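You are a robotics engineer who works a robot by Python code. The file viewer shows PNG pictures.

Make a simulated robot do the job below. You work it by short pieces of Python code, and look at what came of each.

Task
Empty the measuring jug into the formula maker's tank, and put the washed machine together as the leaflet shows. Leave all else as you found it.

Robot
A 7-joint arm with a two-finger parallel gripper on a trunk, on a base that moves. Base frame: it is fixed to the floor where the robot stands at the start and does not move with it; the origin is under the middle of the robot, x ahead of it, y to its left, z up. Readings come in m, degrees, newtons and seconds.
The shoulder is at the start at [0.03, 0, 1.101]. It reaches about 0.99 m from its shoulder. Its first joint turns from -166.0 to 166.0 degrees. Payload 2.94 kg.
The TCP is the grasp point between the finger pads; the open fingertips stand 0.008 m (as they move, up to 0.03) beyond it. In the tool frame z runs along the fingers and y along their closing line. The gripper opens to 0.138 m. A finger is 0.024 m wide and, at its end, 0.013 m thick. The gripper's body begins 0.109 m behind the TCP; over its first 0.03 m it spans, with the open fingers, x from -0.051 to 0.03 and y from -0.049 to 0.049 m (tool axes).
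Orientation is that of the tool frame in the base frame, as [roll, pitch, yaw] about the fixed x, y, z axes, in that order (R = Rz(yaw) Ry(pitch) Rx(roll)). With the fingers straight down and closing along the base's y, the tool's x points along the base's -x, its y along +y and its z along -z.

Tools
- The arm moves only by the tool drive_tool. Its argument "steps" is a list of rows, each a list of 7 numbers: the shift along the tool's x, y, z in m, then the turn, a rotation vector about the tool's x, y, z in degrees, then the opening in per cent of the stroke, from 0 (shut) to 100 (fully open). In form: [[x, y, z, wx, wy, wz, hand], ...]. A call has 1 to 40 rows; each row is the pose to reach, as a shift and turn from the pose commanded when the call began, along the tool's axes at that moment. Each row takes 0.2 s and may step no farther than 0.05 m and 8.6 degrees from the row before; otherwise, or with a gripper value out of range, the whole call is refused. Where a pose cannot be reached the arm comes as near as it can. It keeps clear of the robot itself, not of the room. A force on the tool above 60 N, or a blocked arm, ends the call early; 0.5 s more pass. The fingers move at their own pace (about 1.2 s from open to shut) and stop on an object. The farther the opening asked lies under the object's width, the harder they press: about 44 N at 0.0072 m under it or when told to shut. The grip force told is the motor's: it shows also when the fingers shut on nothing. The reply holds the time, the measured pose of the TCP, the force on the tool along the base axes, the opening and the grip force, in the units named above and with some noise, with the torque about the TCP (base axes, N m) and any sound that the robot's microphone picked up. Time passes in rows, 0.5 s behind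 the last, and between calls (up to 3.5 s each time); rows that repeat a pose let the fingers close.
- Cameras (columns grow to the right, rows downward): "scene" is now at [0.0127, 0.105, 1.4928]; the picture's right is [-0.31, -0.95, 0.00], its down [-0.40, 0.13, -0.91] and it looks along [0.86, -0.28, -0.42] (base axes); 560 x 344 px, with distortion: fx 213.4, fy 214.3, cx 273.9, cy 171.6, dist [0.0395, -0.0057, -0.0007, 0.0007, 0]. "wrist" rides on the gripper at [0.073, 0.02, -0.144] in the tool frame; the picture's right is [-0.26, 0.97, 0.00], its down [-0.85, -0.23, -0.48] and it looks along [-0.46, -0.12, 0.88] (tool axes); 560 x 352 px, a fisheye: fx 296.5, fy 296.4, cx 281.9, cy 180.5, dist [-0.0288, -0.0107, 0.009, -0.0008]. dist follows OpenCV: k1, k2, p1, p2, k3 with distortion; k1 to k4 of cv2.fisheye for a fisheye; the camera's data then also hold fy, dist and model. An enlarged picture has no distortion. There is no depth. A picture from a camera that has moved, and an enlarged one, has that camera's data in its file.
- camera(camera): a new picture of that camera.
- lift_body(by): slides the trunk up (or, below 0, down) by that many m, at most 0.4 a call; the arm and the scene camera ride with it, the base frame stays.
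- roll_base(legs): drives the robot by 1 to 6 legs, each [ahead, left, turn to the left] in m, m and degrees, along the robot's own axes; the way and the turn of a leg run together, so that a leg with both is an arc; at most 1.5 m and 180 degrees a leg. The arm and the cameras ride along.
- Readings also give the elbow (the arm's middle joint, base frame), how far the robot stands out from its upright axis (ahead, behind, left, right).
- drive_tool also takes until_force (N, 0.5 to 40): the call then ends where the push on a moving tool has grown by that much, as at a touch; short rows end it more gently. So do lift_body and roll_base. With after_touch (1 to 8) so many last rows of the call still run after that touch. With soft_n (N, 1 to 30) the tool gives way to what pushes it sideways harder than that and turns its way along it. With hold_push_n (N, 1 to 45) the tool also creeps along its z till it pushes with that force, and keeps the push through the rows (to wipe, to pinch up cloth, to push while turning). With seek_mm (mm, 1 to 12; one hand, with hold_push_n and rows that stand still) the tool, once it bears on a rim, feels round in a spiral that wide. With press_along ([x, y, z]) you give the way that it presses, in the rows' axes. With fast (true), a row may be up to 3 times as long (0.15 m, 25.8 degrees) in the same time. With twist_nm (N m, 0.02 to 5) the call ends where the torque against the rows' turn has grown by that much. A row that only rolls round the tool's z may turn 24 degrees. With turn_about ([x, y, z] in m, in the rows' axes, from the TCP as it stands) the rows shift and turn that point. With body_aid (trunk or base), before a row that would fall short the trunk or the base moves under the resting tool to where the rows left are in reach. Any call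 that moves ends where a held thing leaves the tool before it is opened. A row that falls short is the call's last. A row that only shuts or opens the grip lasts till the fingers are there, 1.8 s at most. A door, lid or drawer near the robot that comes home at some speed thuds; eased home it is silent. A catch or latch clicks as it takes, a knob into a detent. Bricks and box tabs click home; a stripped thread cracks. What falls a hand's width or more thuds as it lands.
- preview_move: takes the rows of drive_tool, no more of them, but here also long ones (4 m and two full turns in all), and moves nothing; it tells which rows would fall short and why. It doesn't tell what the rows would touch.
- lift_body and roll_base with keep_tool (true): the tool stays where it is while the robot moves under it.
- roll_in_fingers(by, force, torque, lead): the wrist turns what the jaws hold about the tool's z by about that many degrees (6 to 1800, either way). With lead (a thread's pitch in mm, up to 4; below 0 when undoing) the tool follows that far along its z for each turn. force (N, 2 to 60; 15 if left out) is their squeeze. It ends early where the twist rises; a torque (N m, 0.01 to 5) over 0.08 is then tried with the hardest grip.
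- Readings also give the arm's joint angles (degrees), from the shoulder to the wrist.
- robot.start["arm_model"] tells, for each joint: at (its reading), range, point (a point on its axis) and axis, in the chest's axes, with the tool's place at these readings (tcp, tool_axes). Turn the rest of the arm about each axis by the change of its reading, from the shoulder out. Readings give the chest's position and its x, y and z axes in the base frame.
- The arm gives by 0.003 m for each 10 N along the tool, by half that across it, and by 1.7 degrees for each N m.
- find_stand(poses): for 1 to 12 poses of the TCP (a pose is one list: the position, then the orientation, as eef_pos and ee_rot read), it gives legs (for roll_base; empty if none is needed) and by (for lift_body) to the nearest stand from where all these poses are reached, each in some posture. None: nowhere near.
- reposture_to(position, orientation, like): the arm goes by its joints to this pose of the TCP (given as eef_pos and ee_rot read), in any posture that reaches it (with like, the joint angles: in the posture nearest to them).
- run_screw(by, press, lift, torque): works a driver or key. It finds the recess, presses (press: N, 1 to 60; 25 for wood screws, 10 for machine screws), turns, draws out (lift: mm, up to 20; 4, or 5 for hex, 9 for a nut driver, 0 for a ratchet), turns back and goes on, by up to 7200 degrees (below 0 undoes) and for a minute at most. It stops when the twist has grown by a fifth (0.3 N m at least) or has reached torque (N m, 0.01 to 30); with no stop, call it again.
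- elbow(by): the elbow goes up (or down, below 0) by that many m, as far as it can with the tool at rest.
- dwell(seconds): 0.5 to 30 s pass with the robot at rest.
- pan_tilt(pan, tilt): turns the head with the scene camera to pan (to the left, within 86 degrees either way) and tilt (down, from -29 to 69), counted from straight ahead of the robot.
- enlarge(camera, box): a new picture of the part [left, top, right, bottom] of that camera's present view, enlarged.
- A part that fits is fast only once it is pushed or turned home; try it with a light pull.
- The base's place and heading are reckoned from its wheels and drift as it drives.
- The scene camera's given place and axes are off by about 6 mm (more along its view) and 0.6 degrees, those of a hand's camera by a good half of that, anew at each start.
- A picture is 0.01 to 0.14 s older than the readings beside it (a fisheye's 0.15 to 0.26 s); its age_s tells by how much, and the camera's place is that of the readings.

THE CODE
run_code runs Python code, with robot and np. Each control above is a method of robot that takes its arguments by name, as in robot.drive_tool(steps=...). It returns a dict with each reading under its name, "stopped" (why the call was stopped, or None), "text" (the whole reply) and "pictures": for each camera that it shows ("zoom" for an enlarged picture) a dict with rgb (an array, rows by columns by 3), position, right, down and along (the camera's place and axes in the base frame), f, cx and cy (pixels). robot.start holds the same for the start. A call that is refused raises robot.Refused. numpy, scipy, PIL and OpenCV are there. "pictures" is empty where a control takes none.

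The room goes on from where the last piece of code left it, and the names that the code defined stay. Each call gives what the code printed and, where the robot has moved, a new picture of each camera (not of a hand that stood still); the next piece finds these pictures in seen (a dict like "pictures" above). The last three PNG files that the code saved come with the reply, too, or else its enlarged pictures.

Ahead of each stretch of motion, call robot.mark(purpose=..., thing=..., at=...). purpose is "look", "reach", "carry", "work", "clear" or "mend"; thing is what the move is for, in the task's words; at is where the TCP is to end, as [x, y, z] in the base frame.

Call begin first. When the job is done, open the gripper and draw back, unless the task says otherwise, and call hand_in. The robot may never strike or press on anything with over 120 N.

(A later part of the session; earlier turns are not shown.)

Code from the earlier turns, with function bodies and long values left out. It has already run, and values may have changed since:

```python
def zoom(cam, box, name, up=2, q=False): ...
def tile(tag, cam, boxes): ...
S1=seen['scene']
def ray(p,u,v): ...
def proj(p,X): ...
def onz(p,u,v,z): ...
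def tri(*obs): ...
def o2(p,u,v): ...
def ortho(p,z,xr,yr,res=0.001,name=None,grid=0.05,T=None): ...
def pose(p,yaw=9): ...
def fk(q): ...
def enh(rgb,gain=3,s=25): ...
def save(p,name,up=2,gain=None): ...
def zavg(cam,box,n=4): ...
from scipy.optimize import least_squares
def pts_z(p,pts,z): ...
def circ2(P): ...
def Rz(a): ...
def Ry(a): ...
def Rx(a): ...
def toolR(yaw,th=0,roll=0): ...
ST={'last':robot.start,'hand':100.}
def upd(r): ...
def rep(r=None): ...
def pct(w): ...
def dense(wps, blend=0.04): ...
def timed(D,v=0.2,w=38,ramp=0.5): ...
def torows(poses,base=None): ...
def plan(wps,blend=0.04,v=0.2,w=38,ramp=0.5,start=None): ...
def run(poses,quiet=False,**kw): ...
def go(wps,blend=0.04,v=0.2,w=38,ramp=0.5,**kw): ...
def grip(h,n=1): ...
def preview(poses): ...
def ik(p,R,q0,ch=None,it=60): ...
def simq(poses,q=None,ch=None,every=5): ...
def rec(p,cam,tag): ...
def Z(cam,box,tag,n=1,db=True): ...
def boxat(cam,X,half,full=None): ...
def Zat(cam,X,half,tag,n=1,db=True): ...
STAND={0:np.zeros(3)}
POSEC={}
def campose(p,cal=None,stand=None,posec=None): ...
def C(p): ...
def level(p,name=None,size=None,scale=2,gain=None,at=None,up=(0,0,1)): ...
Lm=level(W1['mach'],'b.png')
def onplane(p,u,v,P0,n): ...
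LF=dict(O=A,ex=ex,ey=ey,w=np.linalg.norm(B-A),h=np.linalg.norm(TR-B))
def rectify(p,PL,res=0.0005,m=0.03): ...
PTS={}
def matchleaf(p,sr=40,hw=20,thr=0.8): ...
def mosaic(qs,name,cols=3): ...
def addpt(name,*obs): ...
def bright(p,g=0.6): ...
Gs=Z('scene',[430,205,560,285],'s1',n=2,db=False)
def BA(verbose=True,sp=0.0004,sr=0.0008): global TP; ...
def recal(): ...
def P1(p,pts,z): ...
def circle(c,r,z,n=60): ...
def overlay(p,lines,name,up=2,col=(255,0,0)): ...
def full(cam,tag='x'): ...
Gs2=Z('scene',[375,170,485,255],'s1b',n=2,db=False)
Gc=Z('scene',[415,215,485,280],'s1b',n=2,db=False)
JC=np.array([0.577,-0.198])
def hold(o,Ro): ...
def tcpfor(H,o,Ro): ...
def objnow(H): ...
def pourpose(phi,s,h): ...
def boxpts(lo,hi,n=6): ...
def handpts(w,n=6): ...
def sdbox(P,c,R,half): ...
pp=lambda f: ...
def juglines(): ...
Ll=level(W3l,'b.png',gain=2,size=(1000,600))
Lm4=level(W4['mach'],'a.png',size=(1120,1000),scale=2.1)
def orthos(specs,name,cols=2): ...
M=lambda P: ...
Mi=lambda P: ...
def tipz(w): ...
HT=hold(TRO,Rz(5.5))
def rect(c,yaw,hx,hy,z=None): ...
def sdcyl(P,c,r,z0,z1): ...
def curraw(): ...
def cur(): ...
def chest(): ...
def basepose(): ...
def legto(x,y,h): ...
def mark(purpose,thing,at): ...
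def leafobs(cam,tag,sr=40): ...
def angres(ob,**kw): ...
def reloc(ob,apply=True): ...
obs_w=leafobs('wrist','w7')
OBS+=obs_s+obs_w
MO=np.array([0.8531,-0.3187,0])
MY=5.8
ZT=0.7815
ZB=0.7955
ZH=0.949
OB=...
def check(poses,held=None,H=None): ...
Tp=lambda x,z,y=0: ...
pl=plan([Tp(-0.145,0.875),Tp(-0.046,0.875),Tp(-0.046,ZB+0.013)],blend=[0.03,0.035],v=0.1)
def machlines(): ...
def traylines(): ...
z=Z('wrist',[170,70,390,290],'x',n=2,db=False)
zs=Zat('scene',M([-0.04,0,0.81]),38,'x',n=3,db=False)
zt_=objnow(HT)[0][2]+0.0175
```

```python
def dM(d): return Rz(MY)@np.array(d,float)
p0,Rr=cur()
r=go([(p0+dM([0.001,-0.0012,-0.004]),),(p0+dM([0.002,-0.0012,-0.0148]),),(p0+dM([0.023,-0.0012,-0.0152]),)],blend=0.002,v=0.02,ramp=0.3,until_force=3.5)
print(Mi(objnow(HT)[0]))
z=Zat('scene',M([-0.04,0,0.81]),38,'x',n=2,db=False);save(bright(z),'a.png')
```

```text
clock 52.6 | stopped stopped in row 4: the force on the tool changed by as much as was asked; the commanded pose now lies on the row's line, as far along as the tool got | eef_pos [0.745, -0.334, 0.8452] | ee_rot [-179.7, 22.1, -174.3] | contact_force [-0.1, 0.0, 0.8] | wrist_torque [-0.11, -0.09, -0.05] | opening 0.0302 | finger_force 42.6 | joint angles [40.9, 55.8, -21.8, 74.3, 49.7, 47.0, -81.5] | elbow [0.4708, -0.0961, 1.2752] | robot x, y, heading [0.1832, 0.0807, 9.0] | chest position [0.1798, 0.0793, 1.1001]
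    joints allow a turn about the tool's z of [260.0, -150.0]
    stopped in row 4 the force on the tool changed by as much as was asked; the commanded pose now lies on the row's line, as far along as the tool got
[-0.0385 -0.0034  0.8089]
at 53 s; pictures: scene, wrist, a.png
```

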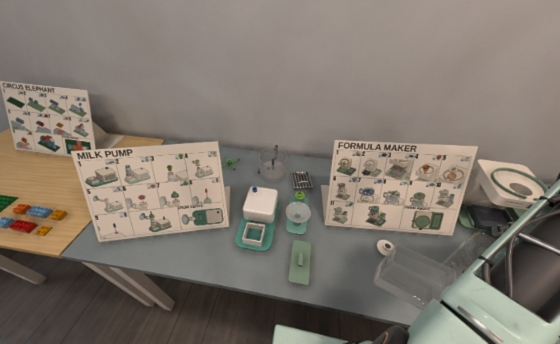

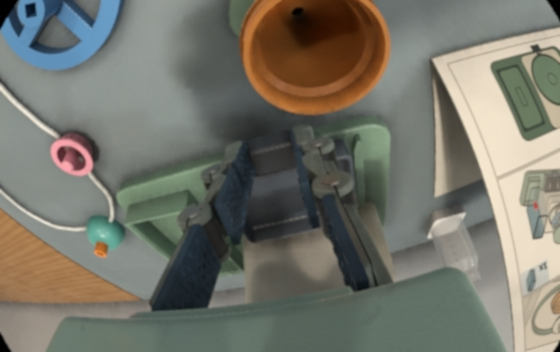

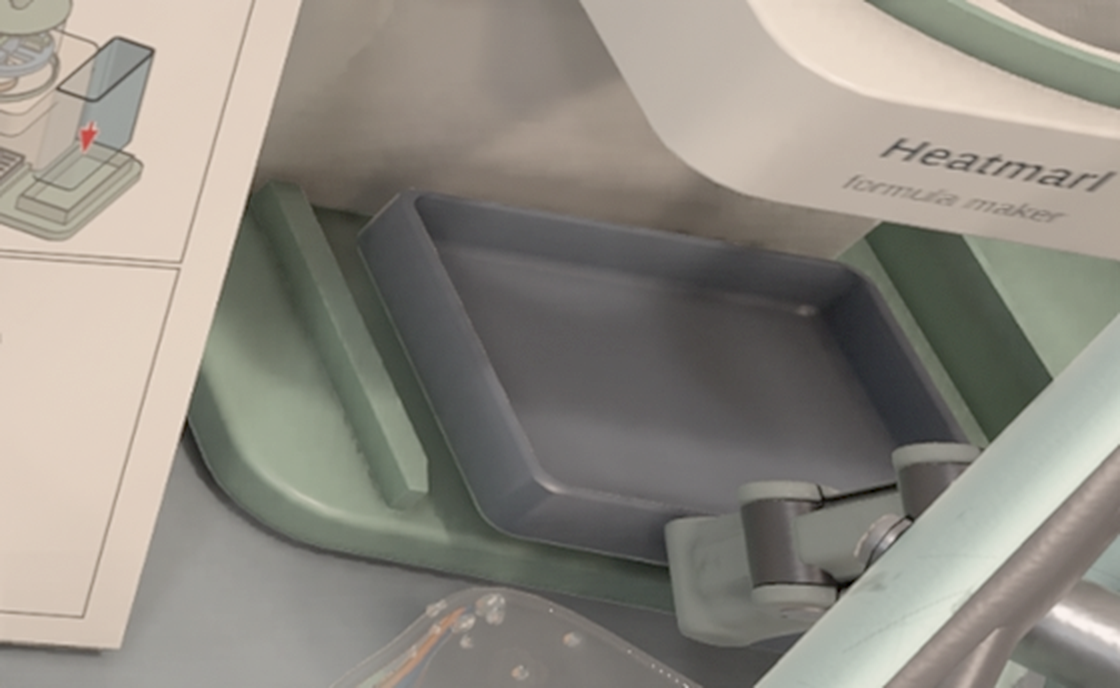

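```python
z=Z('wrist',[170,70,390,290],'x',n=2,db=False)
zs=Zat('scene',M([-0.04,0,0.81]),38,'x',n=3,db=False)
zt_=objnow(HT)[0][2]+0.0175
orthos([(bright(z),zt_,(-0.10,0.03),(-0.065,0.065),0.0002,0.01,M),(bright(zs),zt_,(-0.10,0.03),(-0.065,0.065),0.0002,0.01,M)],'a.png')
orthos([(bright(z),0.8032,(-0.10,0.03),(-0.065,0.065),0.0002,0.01,M),(bright(zs),0.8032,(-0.10,0.03),(-0.065,0.065),0.0002,0.01,M)],'b.png')
_=overlay(bright(z),machlines()+traylines()+[circle(PTS['funnelc'],0.027,0.8568)],'c.png')
def wristfix(ob,prior=(0.004,0.003)):
    tag=ob[0][1]['tag'];o=campose(ob[0][1],posec={})[0]
    r=least_squares(lambda x:np.r_[angres(ob,posec={tag:x}).ravel()/0.0004,x[:3]/prior[0],x[3:]/prior[1]],np.zeros(6),x_scale=0.001,loss='soft_l1')
    p=cur()[0];d=r.x[:3]+np.cross(r.x[3:],p-o)
    print('n',len(ob),'cam',(r.x[:3]*1000).round(1),np.degrees(r.x[3:]).round(2),'true-minus-read at tcp mm',(d*1000).round(1),'rms %.2f'%(0.4*np.sqrt((r.fun[:-6]**2).mean()*3)))
    POSEC[tag]=r.x;return d
ob=leafobs('wrist','t1')
if ob: wristfix(ob)
```

```text
n 16 cam [-0.1 -1.7 -0.6] [ 0.02  0.02 -0.02] true-minus-read at tcp mm [-0.1 -1.7 -0.7] rms 0.11
at 53 s; pictures: a.png, b.png, c.png
```

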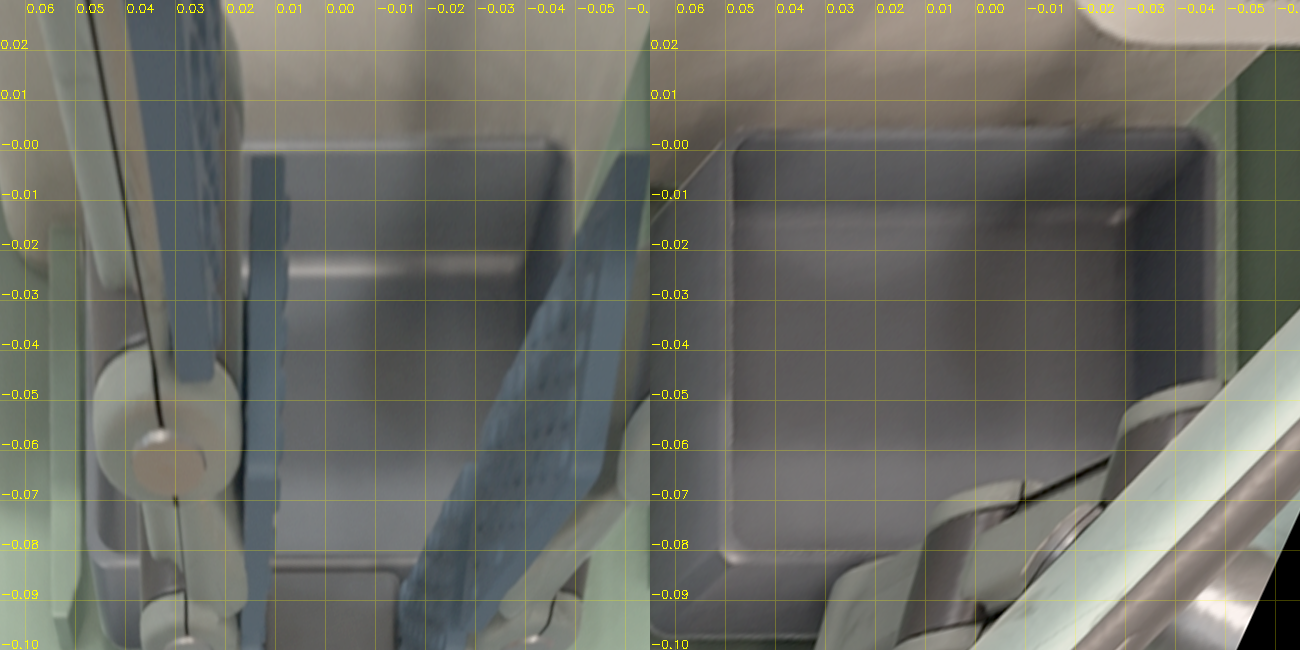

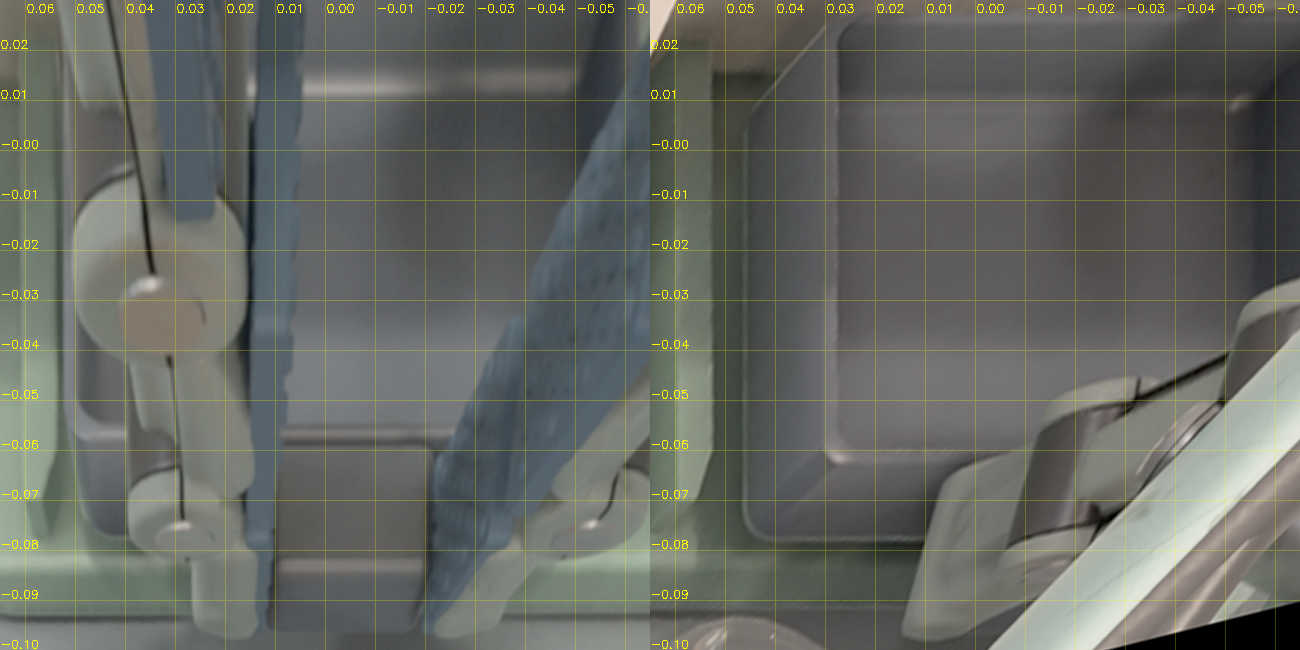

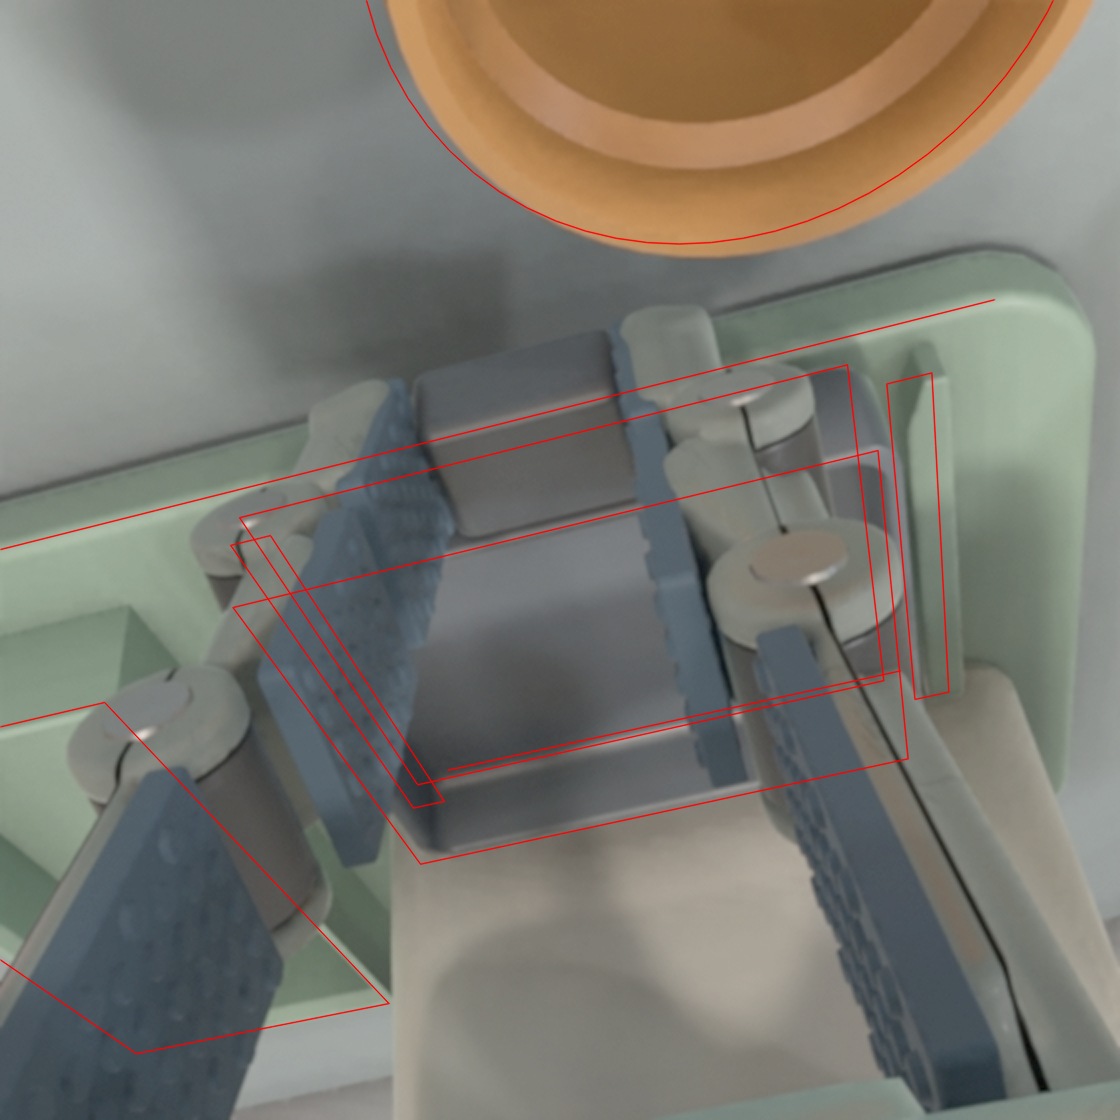

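```python
p0,Rr=cur()
r=go([(p0+dM([0.0,0.0038,0.001]),),(p0+dM([0.001,0.0038,-0.0105]),),(p0+dM([0.021,0.0038,-0.011]),)],blend=0.002,v=0.02,ramp=0.3,until_force=4)
print(Mi(objnow(HT)[0]))
z=Zat('scene',M([-0.04,0,0.81]),38,'x',n=2,db=False);save(bright(z),'a.png')
z=Z('wrist',[170,70,390,290],'x',n=2,db=False);save(bright(z),'b.png')
```

```text
clock 54.3 | stopped stopped in row 6: the force on the tool changed by as much as was asked; the commanded pose now lies on the row's line, as far along as the tool got | eef_pos [0.7437, -0.3297, 0.8346] | ee_rot [179.7, 22.3, -174.3] | contact_force [-0.8, -0.2, 1.2] | wrist_torque [0.03, -0.01, 0.01] | opening 0.0302 | finger_force 42.4 | joint angles [41.2, 56.3, -21.0, 74.7, 50.0, 46.3, -82.0] | elbow [0.4706, -0.0962, 1.2724] | robot x, y, heading [0.1832, 0.0807, 9.0] | chest position [0.1799, 0.0793, 1.1001]
    joints allow a turn about the tool's z of [260.0, -150.0]
    stopped in row 6 the force on the tool changed by as much as was asked; the commanded pose now lies on the row's line, as far along as the tool got
[-0.0392  0.0016  0.7985]
at 54 s; pictures: scene, wrist, a.png, b.png
```

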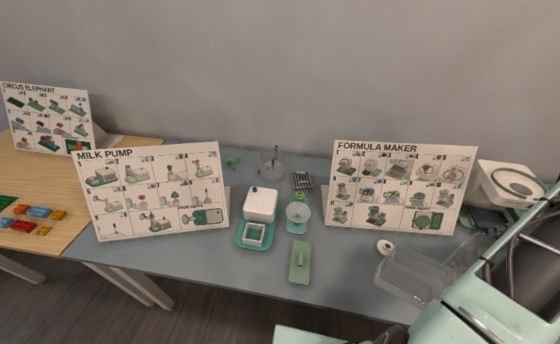

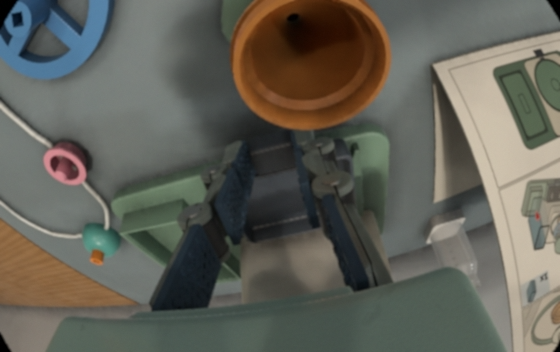

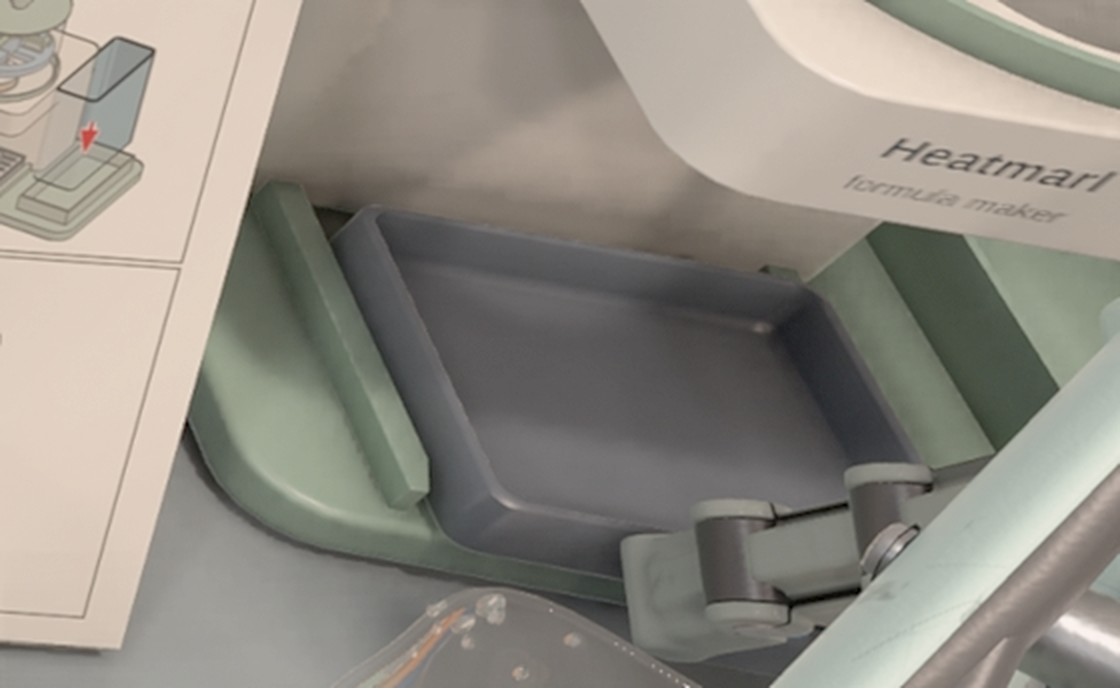

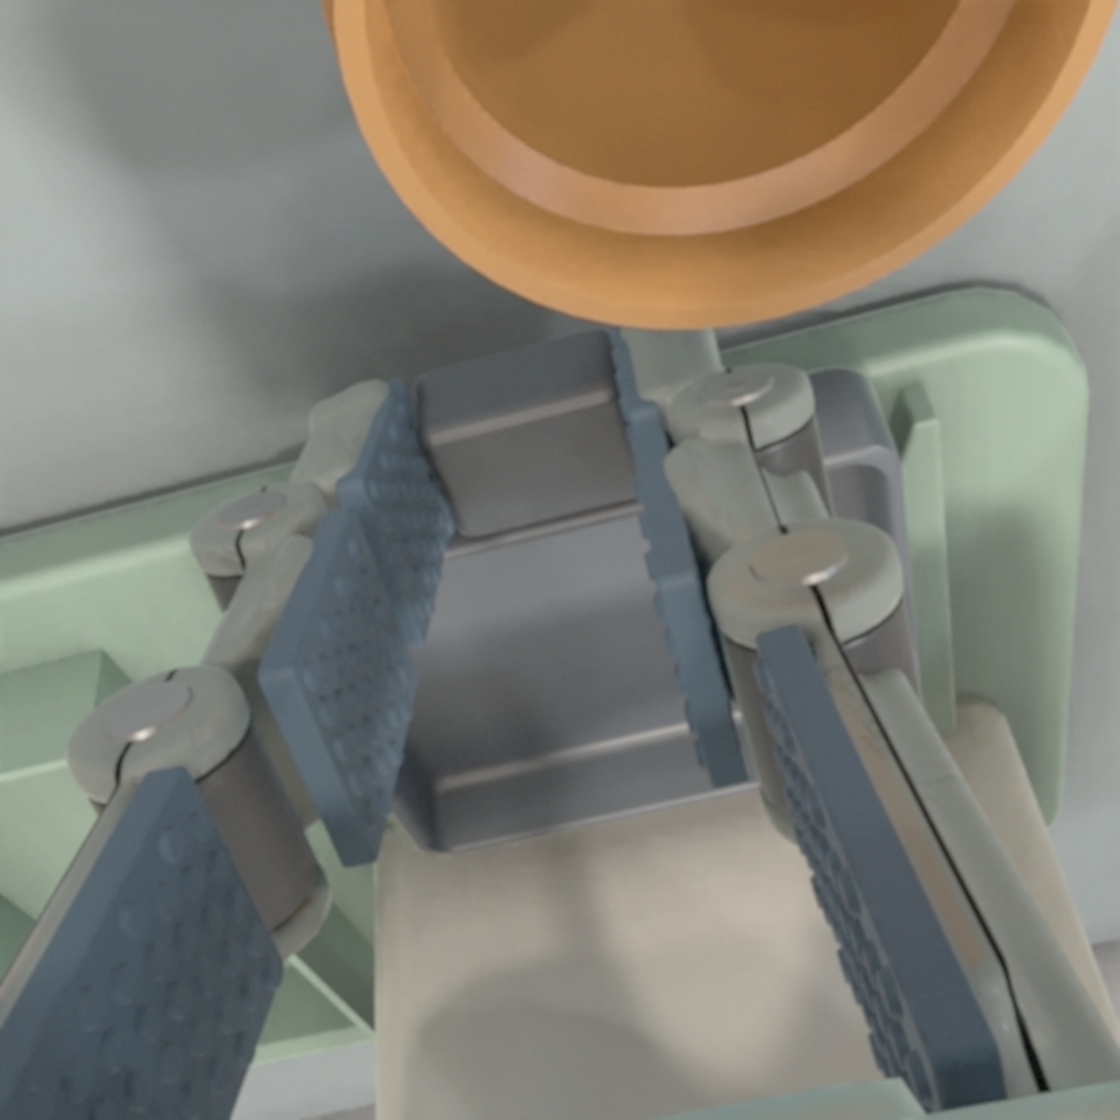

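```python
p0,Rr=cur()
mark('work','drip tray',p0+dM([0.018,0,0]))
r=go([(p0+dM([0.003,0,0.0007]),),(p0+dM([0.023,-0.0005,0.0007]),)],blend=0.002,v=0.018,ramp=0.3,until_force=5)
print(Mi(objnow(HT)[0]))
zs=Zat('scene',M([-0.04,0,0.81]),38,'x',n=2,db=False);save(bright(zs),'a.png')
z=Z('wrist',[170,70,390,290],'x',n=2,db=False)
orthos([(bright(z),ZB+0.018,(-0.10,0.03),(-0.065,0.065),0.0002,0.01,M),(bright(zs),ZB+0.018,(-0.10,0.03),(-0.065,0.065),0.0002,0.01,M)],'b.png')
```

```text
clock 56.2 | stopped stopped in row 7: the force on the tool changed by as much as was asked; the commanded pose now lies on the row's line, as far along as the tool got | eef_pos [0.7581, -0.3275, 0.8367] | ee_rot [179.8, 22.3, -174.1] | contact_force [-1.4, 0.5, -0.5] | wrist_torque [-0.01, 0.05, 0.07] | opening 0.0302 | finger_force 43.1 | joint angles [40.5, 57.6, -21.1, 72.0, 49.3, 47.1, -79.8] | elbow [0.4788, -0.0946, 1.2657] | robot x, y, heading [0.1832, 0.0807, 9.0] | chest position [0.1799, 0.0792, 1.1002]
    joints allow a turn about the tool's z of [260.0, -150.0]
    stopped in row 7 the force on the tool changed by as much as was asked; the commanded pose now lies on the row's line, as far along as the tool got
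[-0.0246  0.0025  0.8006]
at 56 s; pictures: scene, wrist, a.png, b.png
```

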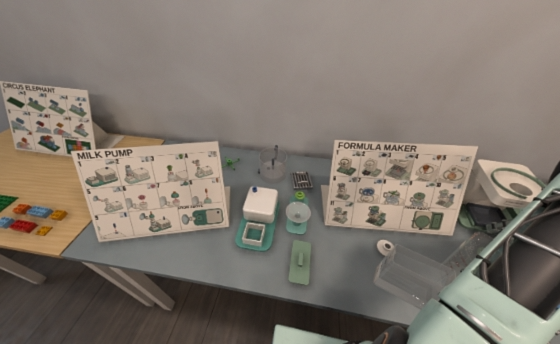

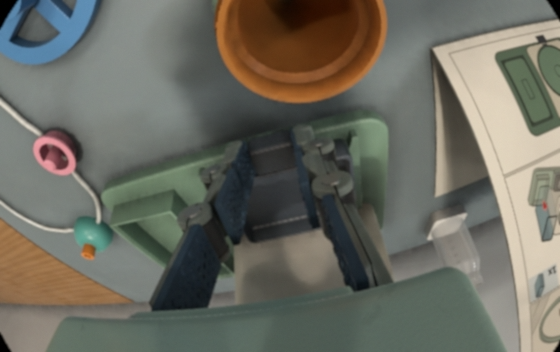

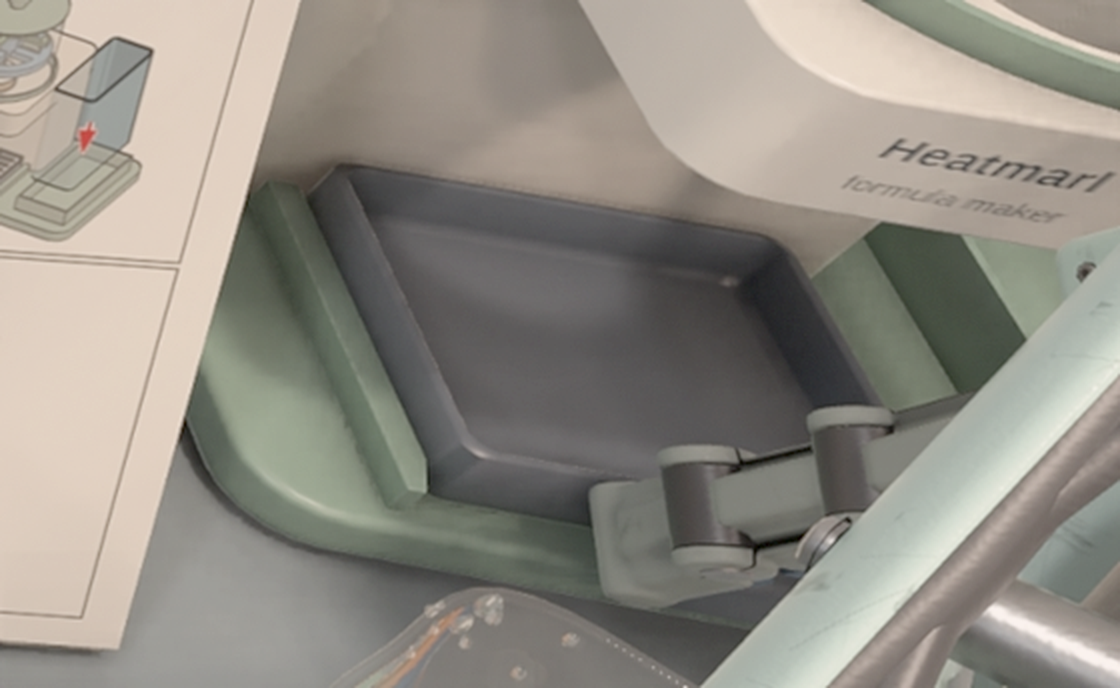

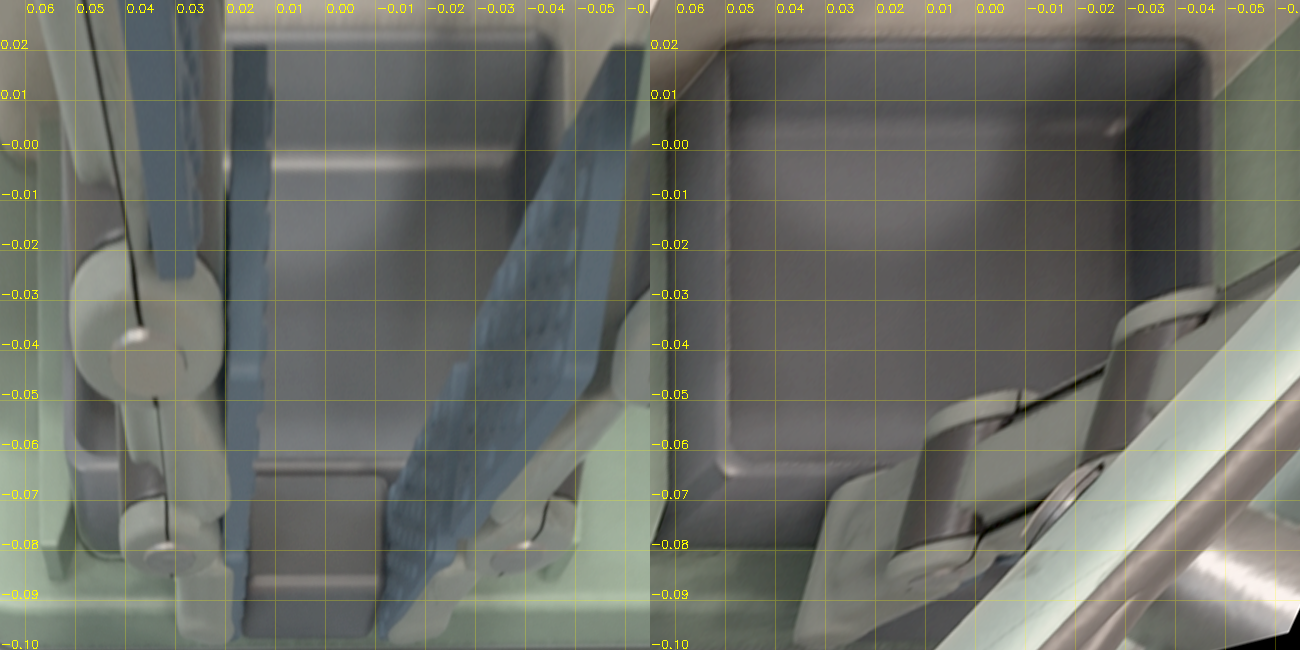

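```python
p0,Rr=cur()
mark('clear','drip tray',p0-0.16*Rr[:,2])
r=grip(pct(0.044))
STAND[1]=np.array([0.0033,0.0012,0.0684])
GC=(PTS['grFR']+PTS['grBL'])/2
d=PTS['grBR']-PTS['grFR'];GY=np.degrees(np.arctan2(d[1],d[0]));d=PTS['grBL']-PTS['grBR'];print(GY,np.degrees(np.arctan2(d[1],d[0]))-90,GC);GY=24.7
th=35;Rg=toolR(GY-90,th);fc=(PTS['finFR']+PTS['finFL'])/2
print('fin offset',(fc-GC)@Rz(GY),((PTS['finBR']+PTS['finBL'])/2-GC)@Rz(GY))
tip=np.r_[fc[:2],0.7945+0.003+0.012*np.sin(np.radians(th))]-0.005*Rz(GY-90)[:,0];Gg=tip-tipz(0.01)*Rg[:,2]
pl=plan([(p0-0.15*Rr[:,2],),([0.61,-0.2,1.02],toolR(-8,24),pct(0.035)),([0.63,0.26,1.01],toolR(-55,32),pct(0.022)),(Gg-0.10*Rg[:,2]+[0,0,0.03],Rg),(Gg-0.04*Rg[:,2]+[0,0,0.008],Rg)],blend=[0.05,0.08,0.08,0.04],v=0.22)
check(pl);_=preview(pl+[(Gg,Rg,10)]);_=simq(pl)
```

```text
clock 56.8 | stopped None | eef_pos [0.7582, -0.3273, 0.8367] | ee_rot [179.8, 22.3, -174.1] | contact_force [0.7, 0.4, -0.4] | wrist_torque [0.0, -0.01, 0.03] | opening 0.0434 | finger_force 0.0 | joint angles [40.5, 57.6, -21.1, 72.0, 49.2, 47.1, -79.8] | elbow [0.4788, -0.0946, 1.2657] | robot x, y, heading [0.1832, 0.0807, 9.0] | chest position [0.1799, 0.0792, 1.1002]
    mean force [-0.23, 0.03, -0.17]
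    joints allow a turn about the tool's z of [260.0, -150.0]
25.061482466390604 24.58142903004385 [0.7939 0.3298 0.7944]
fin offset [-0.0265 -0.      0.014 ] [0.0256 0.0003 0.0141]
26 rows {('hand', 'head'): (0.0357, 1), ('hand', 'funnel'): (0.0284, 1), ('hand', 'jug'): (0.0434, 0), ('hand', 'leaf'): (0.0481, 18), ('hand', 'hopper'): (0.0043, 25)}
every row is in reach
0 [ 0.759 -0.326  0.845] [ 41.  56. -21.  73.  49.  48. -80.] err 0.0001 elb [ 0.48 -0.09  1.27]
5 [ 0.67  -0.282  0.992] [ 34.  30. -29.  95.  43.  50. -75.] err 0.0000 elb [ 0.39 -0.02  1.4 ]
10 [ 0.615 -0.084  1.017] [  0.  -1. -32. 131.   1.  24.  -4.] err 0.0000 elb [0.24 0.07 1.46]
15 [0.624 0.129 1.013] [-10.   4.   5. 128. -42.  43.  95.] err 0.0001 elb [0.27 0.11 1.46]
20 [0.682 0.324 0.976] [-26.  35.  11.  90. -41.  71. 124.] err 0.0000 elb [0.4  0.23 1.37]
25 [0.751 0.359 0.869] [-28.  58.   8.  67. -42.  73. 126.] err 0.0001 elb [0.47 0.28 1.26]
at 57 s; pictures: scene, wrist
```

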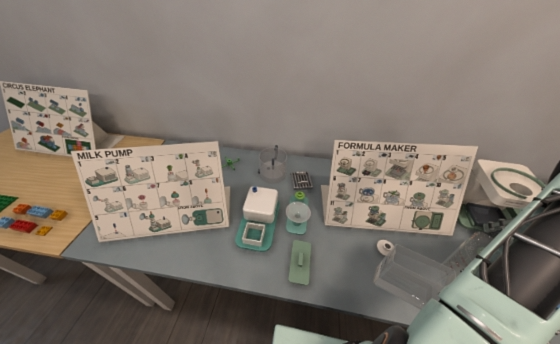

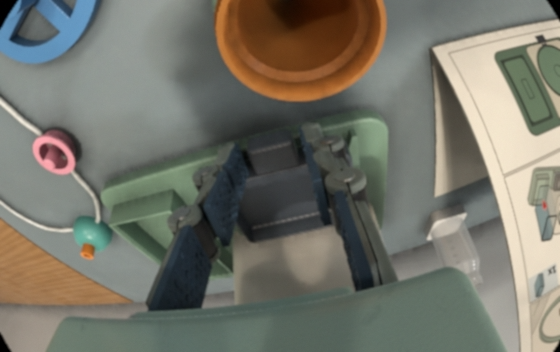

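```python
OB['valve']=lambda P:np.minimum(sdcyl(P,[0.69,0.305],0.022,ZT,0.835),sdcyl(P,[0.59,0.29],0.045,ZT,0.87))
OB['pump']=lambda P:sdbox(P,[0.63,0.435,0.825],Rz(9),[0.05,0.065,0.045])
for th in (35,38,40,42,45):
  for dx in (-0.004,0,0.004):
    Rg=toolR(GY-90,th);tip=np.r_[fc[:2],0.7945+0.002+0.012*np.sin(np.radians(th))]+dx*Rz(GY-90)[:,0];Gg=tip-tipz(0.01)*Rg[:,2]
    HG=(Rg.T@(GC-Gg),Rg.T@Rz(GY-90));pp_,Rp=tcpfor(HG,M([-0.022,0,ZB+0.0155]),Rz(MY))
    hp=handpts(0.018,10)
    print(th,dx,'hopper %.4f pump %.3f | head %.4f head(+18mm) %.4f funnel %.4f'%(OB['hopper'](Gg+hp@Rg.T).min(),OB['pump'](Gg+hp@Rg.T).min(),OB['head'](pp_+hp@Rp.T).min(),OB['head'](pp_+[0,0,.018]+hp@Rp.T).min(),OB['funnel'](pp_+hp@Rp.T).min()))
```

```text
35 -0.004 hopper 0.0093 pump 0.026 | head 0.0109 head(+18mm) 0.0002 funnel 0.0399
35 0 hopper 0.0075 pump 0.027 | head 0.0069 head(+18mm) 0.0002 funnel 0.0394
35 0.004 hopper 0.0052 pump 0.028 | head 0.0029 head(+18mm) 0.0002 funnel 0.0392
38 -0.004 hopper 0.0060 pump 0.023 | head 0.0176 head(+18mm) 0.0018 funnel 0.0320
38 0 hopper 0.0038 pump 0.024 | head 0.0136 head(+18mm) 0.0018 funnel 0.0310
38 0.004 hopper 0.0018 pump 0.025 | head 0.0096 head(+18mm) 0.0018 funnel 0.0303
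40 -0.004 hopper 0.0038 pump 0.021 | head 0.0209 head(+18mm) 0.0029 funnel 0.0273
40 0 hopper 0.0025 pump 0.021 | head 0.0180 head(+18mm) 0.0029 funnel 0.0257
40 0.004 hopper -0.0005 pump 0.021 | head 0.0140 head(+18mm) 0.0029 funnel 0.0246
42 -0.004 hopper 0.0021 pump 0.017 | head 0.0223 head(+18mm) 0.0049 funnel 0.0231
42 0 hopper 0.0008 pump 0.017 | head 0.0222 head(+18mm) 0.0042 funnel 0.0209
42 0.004 hopper -0.0013 pump 0.017 | head 0.0184 head(+18mm) 0.0042 funnel 0.0192
45 -0.004 hopper -0.0023 pump 0.012 | head 0.0251 head(+18mm) 0.0089 funnel 0.0182
45 0 hopper -0.0023 pump 0.012 | head 0.0244 head(+18mm) 0.0067 funnel 0.0156
45 0.004 hopper -0.0037 pump 0.012 | head 0.0243 head(+18mm) 0.0063 funnel 0.0128
at 57 s; pictures: none, as the robot has not moved
```

```python
def boxlines(lo,hi,R=np.eye(3),t=np.zeros(3)):
    c=np.array([[x,y,z] for x in (lo[0],hi[0]) for y in (lo[1],hi[1]) for z in (lo[2],hi[2])])@R.T+t
    return [c[[0,1,3,2,0,4,5,7,6,4]],c[[1,5]],c[[3,7]],c[[2,6]]]
f=full('wrist');p,R=cur();CT=R.T@(f['position']-p);CR=R.T@np.array([f['right'],f['down'],f['along']]).T;print(CT)
def handlines(w):
    t=tipz(w);L=boxlines([-.03,-.049,-.178],[.03,.049,-.111])+boxlines([-.051,-.017,-.172],[-.03,.017,-.136])+boxlines([-.012,-.012,-.024],[.012,.012,0.0],CR,CT)
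    for s in (1,-1):
        S=np.diag([1,s,1.]);L+=boxlines([-.012,w/2,t-.03],[.012,w/2+.014,t],S)+boxlines([-.0135,w/2,t-.085],[.0135,w/2+.026,t-.028],S)
    return L
for pic,nm in ((Gs2,'a.png'),(Gc,'b.png'),(Gs,'c.png')):
    p,R=pic['tcp'];_=overlay(bright(pic),[p+l@R.T for l in handlines(0.1378)],nm)
```

```text
[ 0.0683  0.0235 -0.1465]
at 57 s; pictures: a.png, b.png, c.png
```

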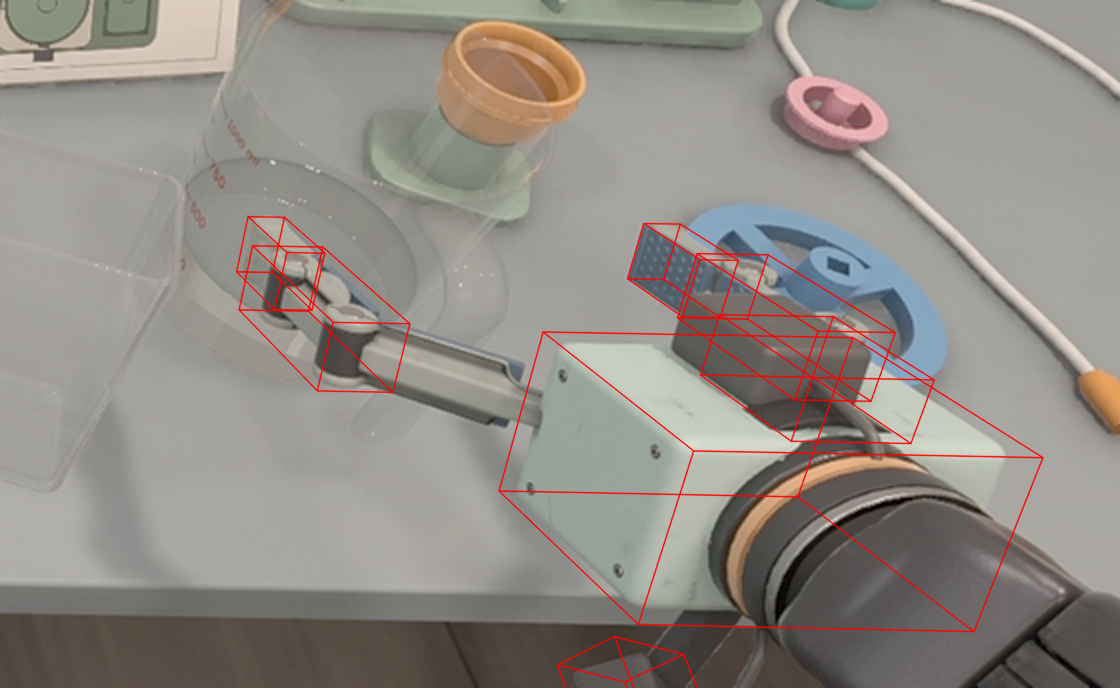

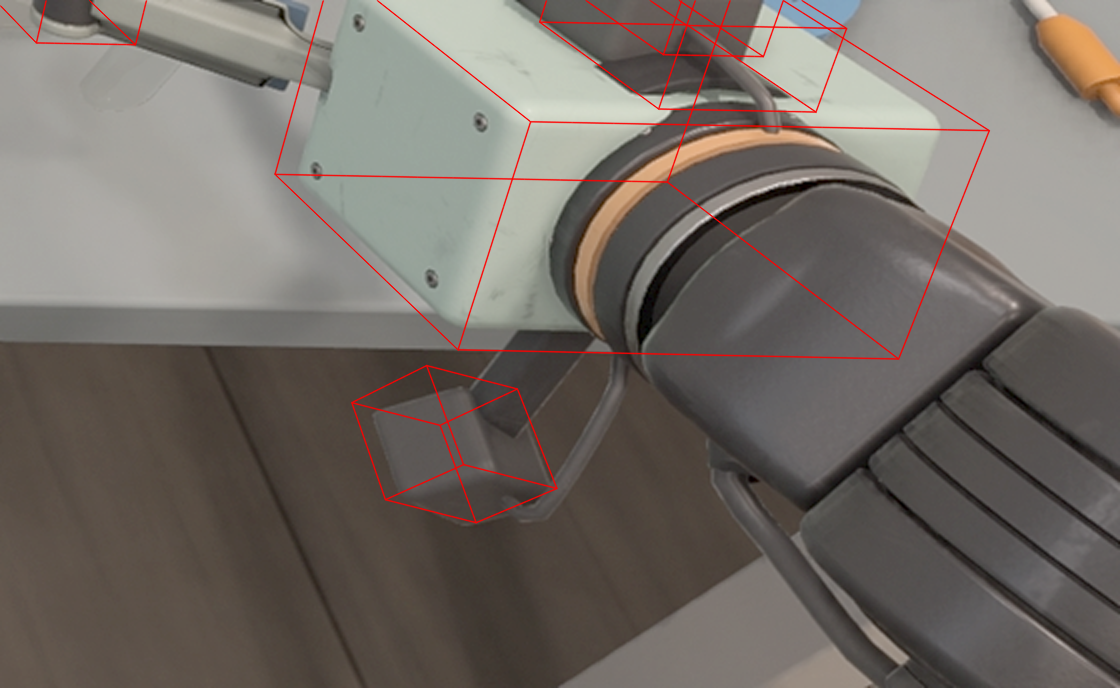

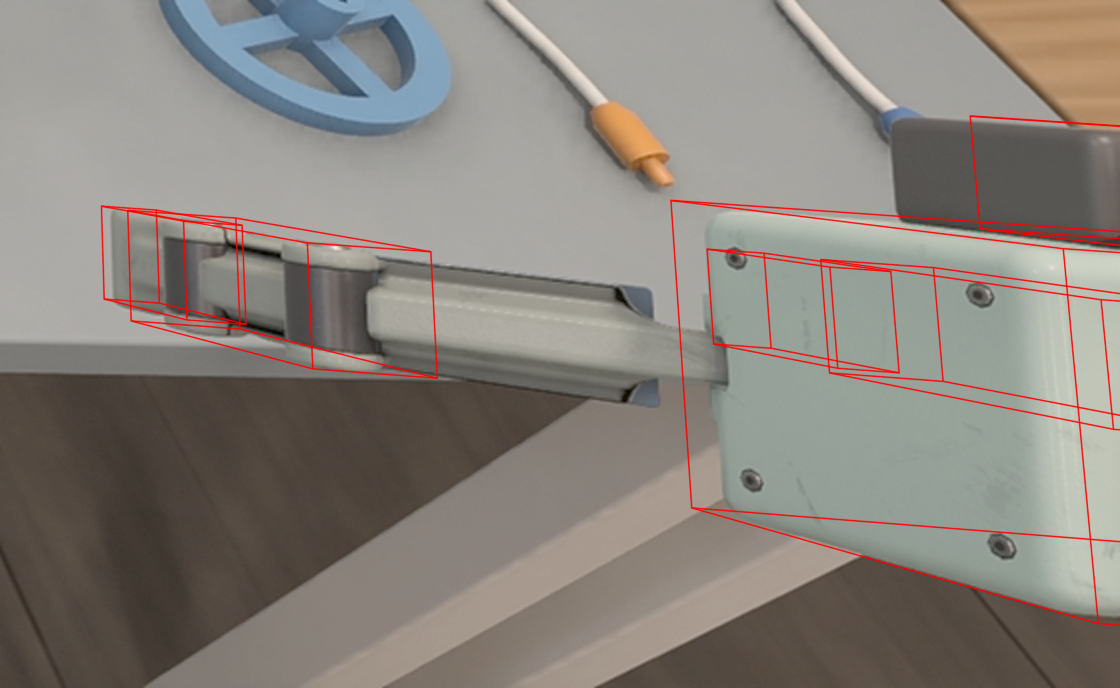

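```python
def handpts(w,n=6):
    t=tipz(w);L=[boxpts([-.03,-.049,-.178],[.03,.049,-.111],n),boxpts([-.051,-.018,-.162],[-.03,.018,-.119],n),boxpts([-.013,-.013,-.026],[.013,.013,0.001],n)@CR.T+CT,boxpts([.03,0.005,-.175],[.07,.032,-.155],n)]
    for s in (1,-1):
        L+=[boxpts([-.012,w/2,t-.03],[.012,w/2+.014,t],n)*[1,s,1],boxpts([-.013,w/2,t-.045],[.013,w/2+.022,t-.028],n)*[1,s,1],boxpts([-.0135,w/2,t-.085],[.0135,w/2+.026,t-.045],n)*[1,s,1]]
        L+=[np.linspace([x,w/2+e,t-.085],[x,0.012+e,-.111],8)*[1,s,1] for x in (-.0135,.0135) for e in (0.003,0.024)]
    L+=[circle((0,0),0.04,z,16) for z in np.linspace(-.185,-.31,8)]
    return np.concatenate(L)
OB['head']=lambda P:np.minimum(sdbox(P,M([0.015,0,0.9325]),Rz(MY),[0.085,0.068,0.0165]),sdcyl(P,MO[:2],0.0645,0.94,0.9575))
print('head underside',Mi(onplane(C(Lm),420,343,M([-0.070,0,0]),Rz(MY)[:,0])),Mi(onplane(C(Lm4),700,588,M([-0.070,0,0]),Rz(MY)[:,0])),Mi(PTS['disp']))
for th in (36,38,40,42):
  for dx in (-0.008,-0.004,0):
    Rg=toolR(GY-90,th);tip=np.r_[fc[:2],0.7945+0.002+0.012*np.sin(np.radians(th))]+dx*Rz(GY-90)[:,0];Gg=tip-tipz(0.01)*Rg[:,2]
    HG=(Rg.T@(GC-Gg),Rg.T@Rz(GY-90));pp_,Rp=tcpfor(HG,M([-0.022,0,ZB+0.0155]),Rz(MY));p2,R2=tcpfor(HG,M([-0.023,0,ZB+0.0155+0.019+0.004]),Rz(MY)@Ry(-6))
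    hp=handpts(0.018,10)
    print(th,dx,'hopper %.4f pump %.3f | head %.4f (+18mm) %.4f tilted %.4f funnel %.4f %.4f'%(OB['hopper'](Gg+hp@Rg.T).min(),OB['pump'](Gg+hp@Rg.T).min(),OB['head'](pp_+hp@Rp.T).min(),OB['head'](pp_+[0,0,.018]+hp@Rp.T).min(),OB['head'](p2+hp@R2.T).min(),OB['funnel'](pp_+hp@Rp.T).min(),OB['funnel'](p2+hp@R2.T).min()))
```

```text
head underside [-0.07    0.0148  0.9142] [-0.07   -0.0083  0.9127] [-0.0712 -0.0264  0.9312]
36 -0.008 hopper -0.0003 pump 0.019 | head 0.0104 (+18mm) 0.0010 tilted 0.0075 funnel 0.0543 0.0599
36 -0.004 hopper 0.0019 pump 0.021 | head 0.0076 (+18mm) -0.0002 tilted 0.0047 funnel 0.0540 0.0598
36 0 hopper 0.0045 pump 0.023 | head 0.0051 (+18mm) -0.0042 tilted 0.0011 funnel 0.0538 0.0598
38 -0.008 hopper -0.0020 pump 0.017 | head 0.0138 (+18mm) 0.0027 tilted 0.0102 funnel 0.0492 0.0548
38 -0.004 hopper 0.0002 pump 0.019 | head 0.0107 (+18mm) 0.0021 tilted 0.0070 funnel 0.0489 0.0546
38 0 hopper 0.0027 pump 0.020 | head 0.0084 (+18mm) -0.0014 tilted 0.0039 funnel 0.0486 0.0545
40 -0.008 hopper -0.0035 pump 0.015 | head 0.0172 (+18mm) 0.0055 tilted 0.0128 funnel 0.0441 0.0496
40 -0.004 hopper -0.0013 pump 0.017 | head 0.0140 (+18mm) 0.0033 tilted 0.0096 funnel 0.0437 0.0493
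40 0 hopper 0.0010 pump 0.018 | head 0.0112 (+18mm) 0.0015 tilted 0.0068 funnel 0.0433 0.0491
42 -0.008 hopper -0.0047 pump 0.014 | head 0.0206 (+18mm) 0.0083 tilted 0.0151 funnel 0.0390 0.0444
42 -0.004 hopper -0.0027 pump 0.015 | head 0.0173 (+18mm) 0.0054 tilted 0.0122 funnel 0.0384 0.0440
42 0 hopper -0.0017 pump 0.016 | head 0.0144 (+18mm) 0.0042 tilted 0.0093 funnel 0.0380 0.0437
at 57 s; pictures: none, as the robot has not moved
```

```python
f=full('scene');C(Ll)
print('nozzle',tri((Ll,283,341),(f,254.6,188.2),(C(S1),226.5,160)))
print('pump corner',tri((Ll,340,382),(C(S1),222.5,159.5)))
print('lid',onz(Ll,428,252,ZT+0.009),'stir',onz(Ll,727,349,ZT+0.02))
th=39;yo=11
Rg=toolR(GY-90+yo,th);tip=np.r_[fc[:2],0.7945+0.0025+0.012*np.sin(np.radians(th))]-0.004*Rz(GY-90)[:,0];Gg=tip-tipz(0.01)*Rg[:,2]
pl=plan([(p0-0.15*Rr[:,2],),([0.61,-0.2,1.02],toolR(-8,24),pct(0.035)),([0.63,0.26,1.01],toolR(-48,36),pct(0.02)),(Gg+[-0.02,0.01,0.13],Rg),(Gg+[-0.002,0,0.03],Rg)],blend=[0.05,0.08,0.08,0.05],v=0.22)
check(pl);check([(Gg,Rg,pct(0.02))])
```

```text
nozzle (array([0.6232, 0.4668, 0.8676]), [0.0005, 0.0014, 0.0015])
pump corner (array([0.6408, 0.492 , 0.8515]), [0.0002, 0.0002])
lid [0.7639 0.8271 0.7905] stir [0.7884 0.6691 0.8015]
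26 rows {('hand', 'head'): (0.0326, 0), ('hand', 'funnel'): (0.0289, 0), ('hand', 'jug'): (0.0486, 6), ('hand', 'leaf'): (0.0468, 18), ('hand', 'hopper'): (0.017, 25), ('hand', 'valve'): (0.0224, 25), ('hand', 'pump'): (0.0345, 25)}
1 rows {('hand', 'hopper'): (0.0092, 0), ('hand', 'valve'): (0.0157, 0), ('hand', 'pump'): (0.0149, 0)}
at 57 s; pictures: none, as the robot has not moved
```

```python
OB['pump']=lambda P:sdbox(P,[0.60,0.435,0.82],Rz(9),[0.05,0.065,0.04])
mark('reach','grate',Gg)
r=run(pl)
def gratelines(c,Ro):
    L=[rect([0,0,0],0,.039,.0435)]+[rect([0,s*0.026,0.014],0,0.0196,0.0012) for s in (1,-1)]
    return [c+l@Ro.T for l in L]
z=Zat('wrist',GC,75,'g1',n=2,db=False);_=overlay(z,gratelines(GC,Rz(GY-90)),'a.png')
zs=Zat('scene',[0.77,0.38,0.86],48,'x',n=2,db=False);p,R=cur();_=overlay(zs,[p+l@R.T for l in handlines(0.02)],'b.png')
```

```text
clock 62.4 | stopped None | eef_pos [0.7527, 0.3361, 0.8566] | ee_rot [-179.8, 39.0, 125.7] | contact_force [-0.1, 0.4, 0.5] | wrist_torque [0.01, 0.03, 0.0] | opening 0.0208 | finger_force 0.0 | joint angles [-27.6, 54.6, 7.5, 78.7, -51.6, 64.1, 126.7] | elbow [0.4574, 0.2752, 1.2803] | robot x, y, heading [0.1832, 0.0807, 9.0] | chest position [0.1799, 0.0793, 1.0995]
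    joints allow a turn about the tool's z of [110.0, -300.0]
at 62 s; pictures: scene, wrist, a.png, b.png
```

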